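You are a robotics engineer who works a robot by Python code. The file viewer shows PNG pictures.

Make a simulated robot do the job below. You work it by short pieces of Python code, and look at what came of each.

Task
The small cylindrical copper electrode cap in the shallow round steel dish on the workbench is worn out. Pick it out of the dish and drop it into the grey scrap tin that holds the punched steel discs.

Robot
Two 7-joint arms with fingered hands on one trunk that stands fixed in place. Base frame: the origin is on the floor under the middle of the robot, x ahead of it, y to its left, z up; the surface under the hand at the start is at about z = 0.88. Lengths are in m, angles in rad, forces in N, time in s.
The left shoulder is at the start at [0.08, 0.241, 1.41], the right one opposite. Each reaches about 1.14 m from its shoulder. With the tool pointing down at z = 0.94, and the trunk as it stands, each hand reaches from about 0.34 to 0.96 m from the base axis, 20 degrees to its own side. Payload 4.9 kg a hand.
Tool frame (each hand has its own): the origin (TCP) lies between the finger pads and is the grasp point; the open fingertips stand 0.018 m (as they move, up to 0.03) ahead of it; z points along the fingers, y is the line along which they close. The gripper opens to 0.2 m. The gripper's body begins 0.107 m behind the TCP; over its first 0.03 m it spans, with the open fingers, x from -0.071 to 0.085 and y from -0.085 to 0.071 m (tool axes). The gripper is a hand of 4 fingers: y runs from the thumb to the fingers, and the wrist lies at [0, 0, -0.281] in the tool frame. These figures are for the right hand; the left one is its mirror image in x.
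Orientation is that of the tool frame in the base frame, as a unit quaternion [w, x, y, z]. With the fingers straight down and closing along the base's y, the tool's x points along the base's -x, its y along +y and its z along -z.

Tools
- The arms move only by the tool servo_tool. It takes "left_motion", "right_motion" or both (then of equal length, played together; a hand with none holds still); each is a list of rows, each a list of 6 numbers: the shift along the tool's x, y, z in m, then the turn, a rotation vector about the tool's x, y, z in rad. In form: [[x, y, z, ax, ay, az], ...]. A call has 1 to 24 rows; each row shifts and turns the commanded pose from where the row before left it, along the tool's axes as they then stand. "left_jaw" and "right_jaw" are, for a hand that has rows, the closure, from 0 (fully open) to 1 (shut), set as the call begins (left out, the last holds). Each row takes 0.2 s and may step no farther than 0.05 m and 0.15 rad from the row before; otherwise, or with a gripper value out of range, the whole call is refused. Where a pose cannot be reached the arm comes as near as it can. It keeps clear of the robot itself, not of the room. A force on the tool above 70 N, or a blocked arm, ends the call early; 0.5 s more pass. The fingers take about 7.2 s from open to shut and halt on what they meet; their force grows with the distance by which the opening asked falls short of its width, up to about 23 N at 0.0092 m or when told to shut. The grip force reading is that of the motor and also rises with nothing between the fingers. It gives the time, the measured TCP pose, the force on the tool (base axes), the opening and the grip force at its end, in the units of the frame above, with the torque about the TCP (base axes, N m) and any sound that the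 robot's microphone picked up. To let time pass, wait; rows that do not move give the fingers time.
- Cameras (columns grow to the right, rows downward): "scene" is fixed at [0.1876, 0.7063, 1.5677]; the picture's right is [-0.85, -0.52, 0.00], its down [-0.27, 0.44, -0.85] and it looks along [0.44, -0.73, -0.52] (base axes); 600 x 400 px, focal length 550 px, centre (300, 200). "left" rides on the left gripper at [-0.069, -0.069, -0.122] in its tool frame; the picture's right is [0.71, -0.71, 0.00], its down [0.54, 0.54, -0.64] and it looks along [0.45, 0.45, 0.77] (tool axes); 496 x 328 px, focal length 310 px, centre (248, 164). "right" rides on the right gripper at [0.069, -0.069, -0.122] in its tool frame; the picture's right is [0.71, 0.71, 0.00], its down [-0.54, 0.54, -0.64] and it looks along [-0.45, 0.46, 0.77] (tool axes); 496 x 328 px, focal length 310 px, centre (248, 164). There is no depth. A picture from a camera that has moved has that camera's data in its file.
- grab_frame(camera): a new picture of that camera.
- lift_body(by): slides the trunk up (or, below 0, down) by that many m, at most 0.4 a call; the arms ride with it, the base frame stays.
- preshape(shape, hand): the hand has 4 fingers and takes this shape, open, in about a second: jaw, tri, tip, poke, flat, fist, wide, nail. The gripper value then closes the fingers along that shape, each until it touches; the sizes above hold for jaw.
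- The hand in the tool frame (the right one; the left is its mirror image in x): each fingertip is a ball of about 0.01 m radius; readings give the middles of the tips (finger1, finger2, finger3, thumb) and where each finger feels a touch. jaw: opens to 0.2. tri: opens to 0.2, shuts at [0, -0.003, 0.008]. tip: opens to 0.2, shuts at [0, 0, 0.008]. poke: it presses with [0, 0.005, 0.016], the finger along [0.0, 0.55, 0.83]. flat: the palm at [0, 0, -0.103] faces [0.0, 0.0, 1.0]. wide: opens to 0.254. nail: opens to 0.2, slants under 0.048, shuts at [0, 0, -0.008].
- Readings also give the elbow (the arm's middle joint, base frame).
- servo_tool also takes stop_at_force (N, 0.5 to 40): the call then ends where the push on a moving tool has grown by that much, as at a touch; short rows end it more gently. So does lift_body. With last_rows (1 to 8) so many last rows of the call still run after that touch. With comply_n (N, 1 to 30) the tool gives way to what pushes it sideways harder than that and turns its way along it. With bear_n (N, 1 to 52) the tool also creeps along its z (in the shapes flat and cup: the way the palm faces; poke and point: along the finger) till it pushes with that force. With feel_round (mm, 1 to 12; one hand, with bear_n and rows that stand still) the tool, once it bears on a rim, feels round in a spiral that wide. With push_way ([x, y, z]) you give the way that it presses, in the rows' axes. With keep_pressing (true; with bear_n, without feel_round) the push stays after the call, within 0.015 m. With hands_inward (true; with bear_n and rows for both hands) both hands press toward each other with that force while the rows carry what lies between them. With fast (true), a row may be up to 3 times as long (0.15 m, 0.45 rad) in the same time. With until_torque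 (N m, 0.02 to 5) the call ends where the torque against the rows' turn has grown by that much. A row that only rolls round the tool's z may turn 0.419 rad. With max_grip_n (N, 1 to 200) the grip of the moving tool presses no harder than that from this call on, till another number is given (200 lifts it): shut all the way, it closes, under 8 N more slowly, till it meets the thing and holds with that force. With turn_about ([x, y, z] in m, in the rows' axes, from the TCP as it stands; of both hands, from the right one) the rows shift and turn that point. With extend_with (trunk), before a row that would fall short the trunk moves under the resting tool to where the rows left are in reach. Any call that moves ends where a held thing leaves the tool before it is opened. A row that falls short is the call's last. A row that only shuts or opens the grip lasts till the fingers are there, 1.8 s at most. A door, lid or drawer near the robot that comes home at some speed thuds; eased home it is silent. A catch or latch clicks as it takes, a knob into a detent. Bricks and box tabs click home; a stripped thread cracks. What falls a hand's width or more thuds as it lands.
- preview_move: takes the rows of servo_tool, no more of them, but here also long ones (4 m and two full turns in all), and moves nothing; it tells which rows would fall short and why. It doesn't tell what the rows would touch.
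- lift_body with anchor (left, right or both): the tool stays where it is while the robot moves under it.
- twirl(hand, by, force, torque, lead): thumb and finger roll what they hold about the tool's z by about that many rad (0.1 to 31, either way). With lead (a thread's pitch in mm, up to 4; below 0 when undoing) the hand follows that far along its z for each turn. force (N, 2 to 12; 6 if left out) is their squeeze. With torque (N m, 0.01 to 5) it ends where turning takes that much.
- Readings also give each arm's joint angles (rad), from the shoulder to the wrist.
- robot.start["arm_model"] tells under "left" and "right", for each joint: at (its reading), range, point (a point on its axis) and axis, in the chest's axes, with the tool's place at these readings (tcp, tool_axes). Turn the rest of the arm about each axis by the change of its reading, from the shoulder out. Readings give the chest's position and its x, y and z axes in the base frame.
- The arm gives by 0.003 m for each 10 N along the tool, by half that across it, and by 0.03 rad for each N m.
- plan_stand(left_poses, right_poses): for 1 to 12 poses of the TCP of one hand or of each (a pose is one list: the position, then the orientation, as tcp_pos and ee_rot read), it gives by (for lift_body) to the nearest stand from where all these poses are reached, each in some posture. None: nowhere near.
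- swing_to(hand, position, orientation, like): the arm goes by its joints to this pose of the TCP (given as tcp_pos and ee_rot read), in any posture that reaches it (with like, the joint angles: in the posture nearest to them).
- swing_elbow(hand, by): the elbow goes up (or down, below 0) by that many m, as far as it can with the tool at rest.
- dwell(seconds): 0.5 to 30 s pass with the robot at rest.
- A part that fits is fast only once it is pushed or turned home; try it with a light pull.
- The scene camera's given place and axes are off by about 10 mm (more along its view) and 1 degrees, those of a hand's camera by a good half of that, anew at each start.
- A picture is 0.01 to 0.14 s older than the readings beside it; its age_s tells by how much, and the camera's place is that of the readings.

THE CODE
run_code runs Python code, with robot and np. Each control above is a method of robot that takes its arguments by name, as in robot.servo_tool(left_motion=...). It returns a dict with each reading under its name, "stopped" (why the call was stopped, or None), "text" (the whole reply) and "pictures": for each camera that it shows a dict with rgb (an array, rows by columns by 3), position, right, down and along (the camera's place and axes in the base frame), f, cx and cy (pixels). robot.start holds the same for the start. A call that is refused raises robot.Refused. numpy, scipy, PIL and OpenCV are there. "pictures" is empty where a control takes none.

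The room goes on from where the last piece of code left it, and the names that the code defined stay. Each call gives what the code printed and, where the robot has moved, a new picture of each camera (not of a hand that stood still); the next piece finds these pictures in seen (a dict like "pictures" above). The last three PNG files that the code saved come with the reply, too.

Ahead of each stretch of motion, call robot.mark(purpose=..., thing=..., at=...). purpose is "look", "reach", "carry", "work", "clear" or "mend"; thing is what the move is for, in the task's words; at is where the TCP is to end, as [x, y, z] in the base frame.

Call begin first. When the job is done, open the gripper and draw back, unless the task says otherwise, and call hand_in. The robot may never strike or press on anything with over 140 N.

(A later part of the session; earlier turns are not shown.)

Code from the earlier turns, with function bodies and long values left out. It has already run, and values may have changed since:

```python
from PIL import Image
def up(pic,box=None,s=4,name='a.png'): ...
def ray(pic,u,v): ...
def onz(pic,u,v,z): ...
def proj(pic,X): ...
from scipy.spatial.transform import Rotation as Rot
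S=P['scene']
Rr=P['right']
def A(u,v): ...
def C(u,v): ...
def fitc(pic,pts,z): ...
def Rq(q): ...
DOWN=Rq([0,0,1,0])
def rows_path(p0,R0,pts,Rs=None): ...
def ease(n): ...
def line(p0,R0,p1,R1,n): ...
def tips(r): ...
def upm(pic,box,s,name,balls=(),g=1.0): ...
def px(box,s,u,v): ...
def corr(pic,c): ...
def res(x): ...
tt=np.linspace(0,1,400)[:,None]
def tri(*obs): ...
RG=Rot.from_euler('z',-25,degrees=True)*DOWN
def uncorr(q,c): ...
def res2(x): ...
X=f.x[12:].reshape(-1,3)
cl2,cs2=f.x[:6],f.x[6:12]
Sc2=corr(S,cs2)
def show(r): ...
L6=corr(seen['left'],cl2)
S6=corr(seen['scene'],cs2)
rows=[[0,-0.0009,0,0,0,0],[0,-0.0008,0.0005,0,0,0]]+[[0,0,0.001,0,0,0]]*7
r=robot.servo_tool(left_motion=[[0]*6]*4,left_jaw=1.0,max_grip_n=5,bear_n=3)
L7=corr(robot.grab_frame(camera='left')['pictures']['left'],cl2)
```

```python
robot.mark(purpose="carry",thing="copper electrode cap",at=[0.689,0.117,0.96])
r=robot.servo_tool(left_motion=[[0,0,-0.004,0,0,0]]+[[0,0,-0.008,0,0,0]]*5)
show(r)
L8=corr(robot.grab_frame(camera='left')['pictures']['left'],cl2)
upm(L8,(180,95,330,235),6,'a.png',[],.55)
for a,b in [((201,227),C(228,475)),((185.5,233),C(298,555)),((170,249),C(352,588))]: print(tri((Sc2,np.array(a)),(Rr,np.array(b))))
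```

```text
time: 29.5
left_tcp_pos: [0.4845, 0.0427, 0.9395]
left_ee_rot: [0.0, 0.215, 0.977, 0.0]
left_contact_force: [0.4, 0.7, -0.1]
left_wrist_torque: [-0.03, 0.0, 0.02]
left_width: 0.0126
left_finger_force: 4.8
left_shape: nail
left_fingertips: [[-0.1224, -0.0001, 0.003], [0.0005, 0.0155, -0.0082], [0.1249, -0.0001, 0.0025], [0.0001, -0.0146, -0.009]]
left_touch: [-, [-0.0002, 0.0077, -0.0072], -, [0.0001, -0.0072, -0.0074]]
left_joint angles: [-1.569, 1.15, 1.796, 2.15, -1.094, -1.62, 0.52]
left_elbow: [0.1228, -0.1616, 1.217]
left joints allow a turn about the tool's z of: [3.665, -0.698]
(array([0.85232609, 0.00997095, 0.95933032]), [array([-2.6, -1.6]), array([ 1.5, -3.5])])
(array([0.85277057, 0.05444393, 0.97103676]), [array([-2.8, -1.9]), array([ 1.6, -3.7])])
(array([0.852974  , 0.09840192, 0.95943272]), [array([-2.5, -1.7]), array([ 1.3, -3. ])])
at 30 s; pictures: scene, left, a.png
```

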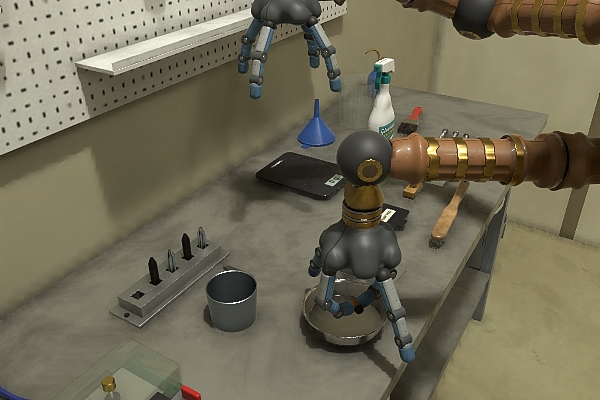

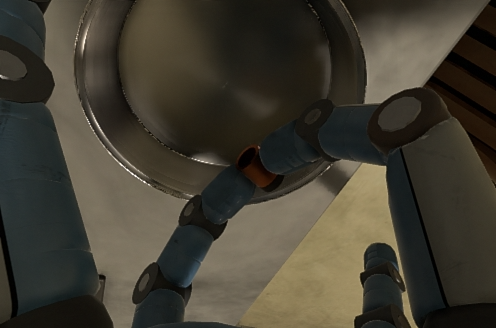

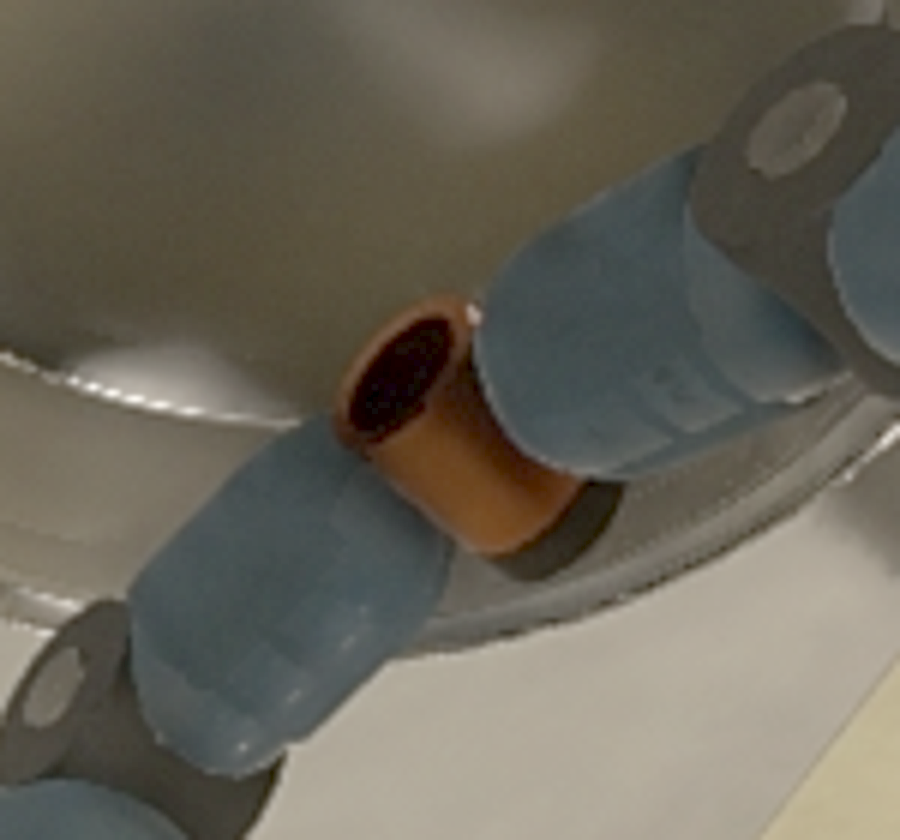

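```python
t1=np.array([0.689,0.117,0.957])
robot.mark(purpose="carry",thing="copper electrode cap",at=t1.tolist())
p=np.array(r['left_tcp_pos'])
B=[p,p+[0.02,0.007,0.045],t1+[-0.04,-0.015,0.04],t1]
cv=(1-tt)**3*B[0]+3*(1-tt)**2*tt*B[1]+3*(1-tt)*tt**2*B[2]+tt**3*B[3]
al=np.r_[0,np.cumsum(np.linalg.norm(np.diff(cv,axis=0),axis=1))];al/=al[-1]
s=ease(13)
pts=[np.array([np.interp(a,al,cv[:,k]) for k in range(3)]) for a in s]
Rs=[Rot.from_euler('z',-25-10*a,degrees=True)*DOWN for a in s]
r=robot.servo_tool(left_motion=rows_path(p,RG,pts,Rs))
show(r)
if r['stopped'] is None and r['left_width']>0.008 and np.linalg.norm(np.array(r['left_tcp_pos'])-t1)<0.006:
    robot.mark(purpose="clear",thing="copper electrode cap",at=t1.tolist())
    r=robot.servo_tool(left_motion=[[0]*6],left_jaw=0.84)
    show(r)
```

```text
time: 32.5
left_tcp_pos: [0.6895, 0.1168, 0.9573]
left_ee_rot: [-0.001, 0.299, 0.954, 0.002]
left_contact_force: [0.2, 0.4, 0.0]
left_wrist_torque: [0.01, -0.01, 0.0]
left_width: 0.0126
left_finger_force: 5.3
left_shape: nail
left_fingertips: [[-0.1224, -0.0001, 0.003], [0.0005, 0.0155, -0.0082], [0.1249, -0.0001, 0.0025], [0.0001, -0.0146, -0.009]]
left_touch: [-, [0.0002, 0.0079, -0.0071], -, [0.0007, -0.0077, -0.0069]]
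left_joint angles: [-1.037, 1.162, 1.552, 1.672, -1.162, -1.623, 0.344]
left_elbow: [0.3258, -0.0921, 1.2347]
left joints allow a turn about the tool's z of: [3.665, -2.618]
time: 34.0
left_tcp_pos: [0.6895, 0.1166, 0.9574]
left_ee_rot: [0.0, 0.299, 0.954, 0.001]
left_contact_force: [0.3, -1.1, -0.4]
left_mean force: [0.07, -0.02, 0.08]
left_wrist_torque: [0.02, 0.02, -0.01]
left_width: 0.0323
left_finger_force: 0.0
left_shape: nail
left_fingertips: [[-0.1462, 0.0002, -0.0128], [0.0002, 0.0259, -0.008], [0.1433, -0.0001, -0.0114], [-0.0005, -0.0253, -0.0077]]
left_joint angles: [-1.037, 1.162, 1.552, 1.674, -1.162, -1.623, 0.342]
left_elbow: [0.3258, -0.0921, 1.2347]
left joints allow a turn about the tool's z of: [3.665, -2.618]
at 34 s; pictures: scene, left
```

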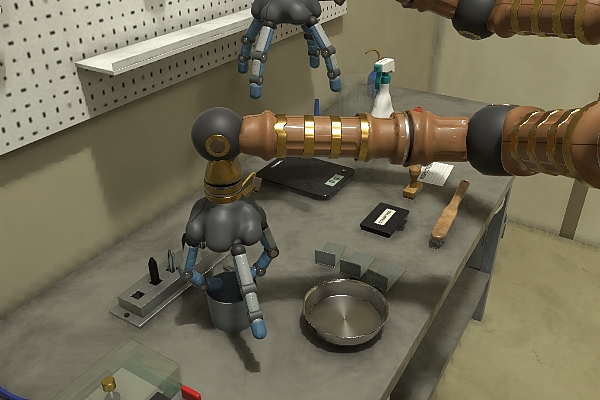

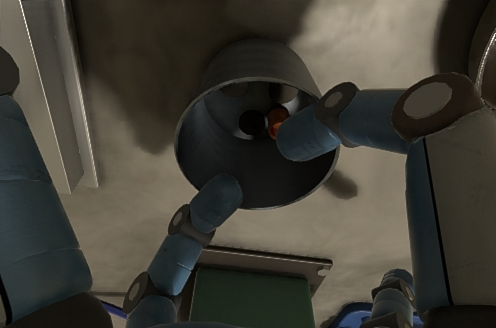

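```python
t2=np.array([0.683,0.130,1.09])
robot.mark(purpose="clear",thing="grey scrap tin",at=t2.tolist())
r=robot.servo_tool(left_motion=line(r['left_tcp_pos'],Rs[-1],t2,Rs[-1],10),left_jaw=0.55)
show(r)
L9=robot.grab_frame(camera='left')['pictures']['left'];S9=robot.grab_frame(camera='scene')['pictures']['scene']
upm(L9,(190,0,340,120),6,'a.png',[],.6)
Image.fromarray(np.vstack([np.array(S['rgb'])[215:360,100:430],np.array(S9['rgb'])[215:360,100:430]]).astype(np.uint8)).resize((990,870),Image.BICUBIC).save('b.png')
```

```text
time: 36.5
left_tcp_pos: [0.6843, 0.1303, 1.0894]
left_ee_rot: [0.0, 0.299, 0.954, 0.001]
left_contact_force: [0.0, -0.2, -0.8]
left_wrist_torque: [-0.01, -0.04, -0.04]
left_width: 0.091
left_finger_force: 0.1
left_shape: nail
left_fingertips: [[-0.1462, 0.0002, -0.0128], [0.0001, 0.0551, 0.0081], [0.1433, -0.0001, -0.0114], [-0.0001, -0.0553, 0.0076]]
left_joint angles: [-1.019, 1.344, 1.449, 1.775, -1.367, -1.728, 0.237]
left_elbow: [0.3437, -0.1075, 1.3164]
left joints allow a turn about the tool's z of: [3.316, -2.793]
at 37 s; pictures: scene, left, a.png, b.png
```

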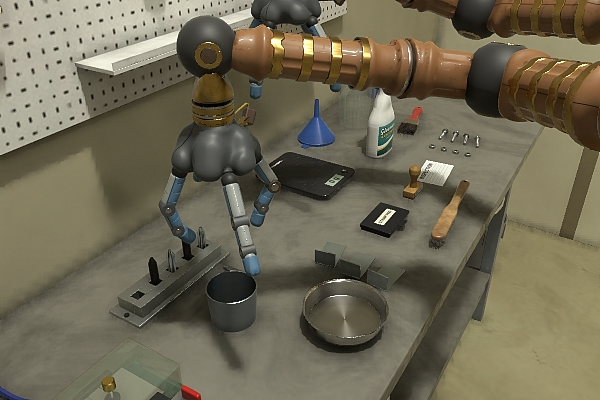

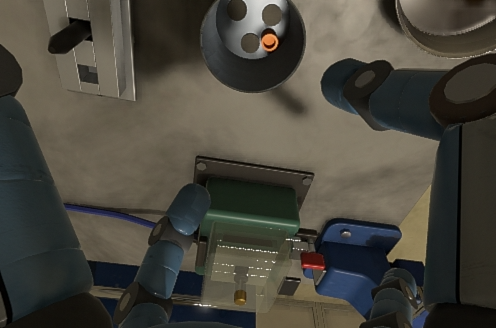

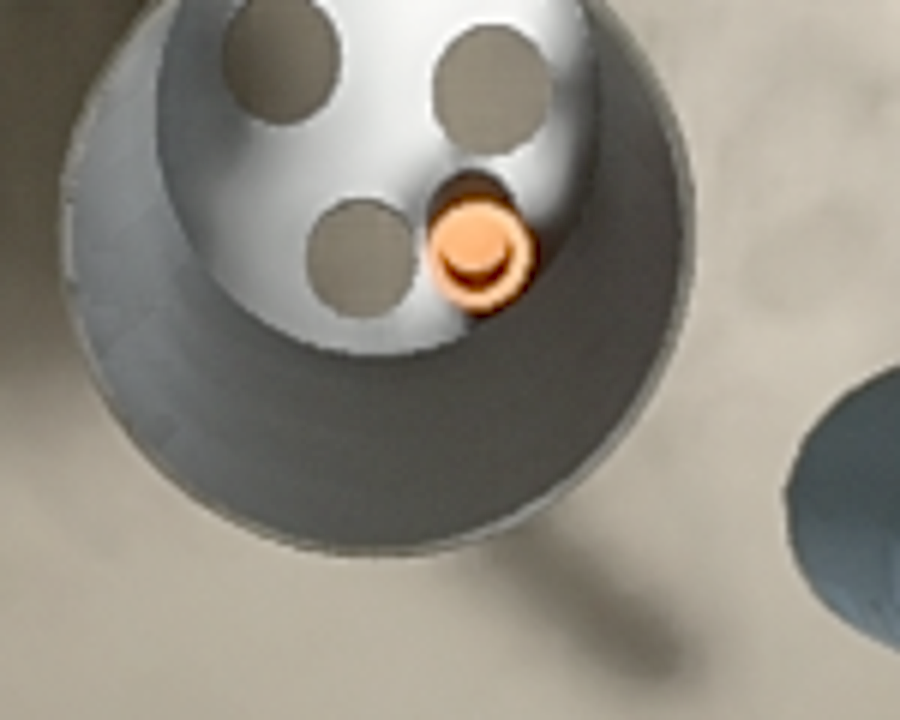

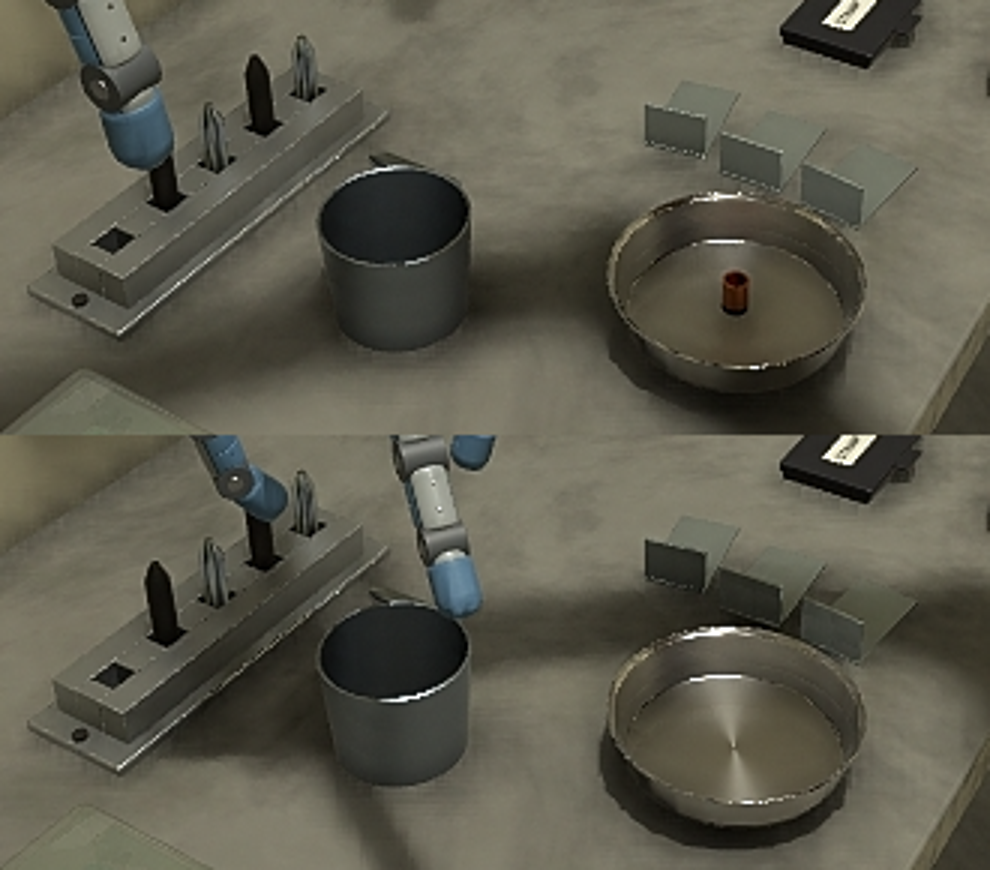

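Request:
hand_in()

```text
Handed in.
```

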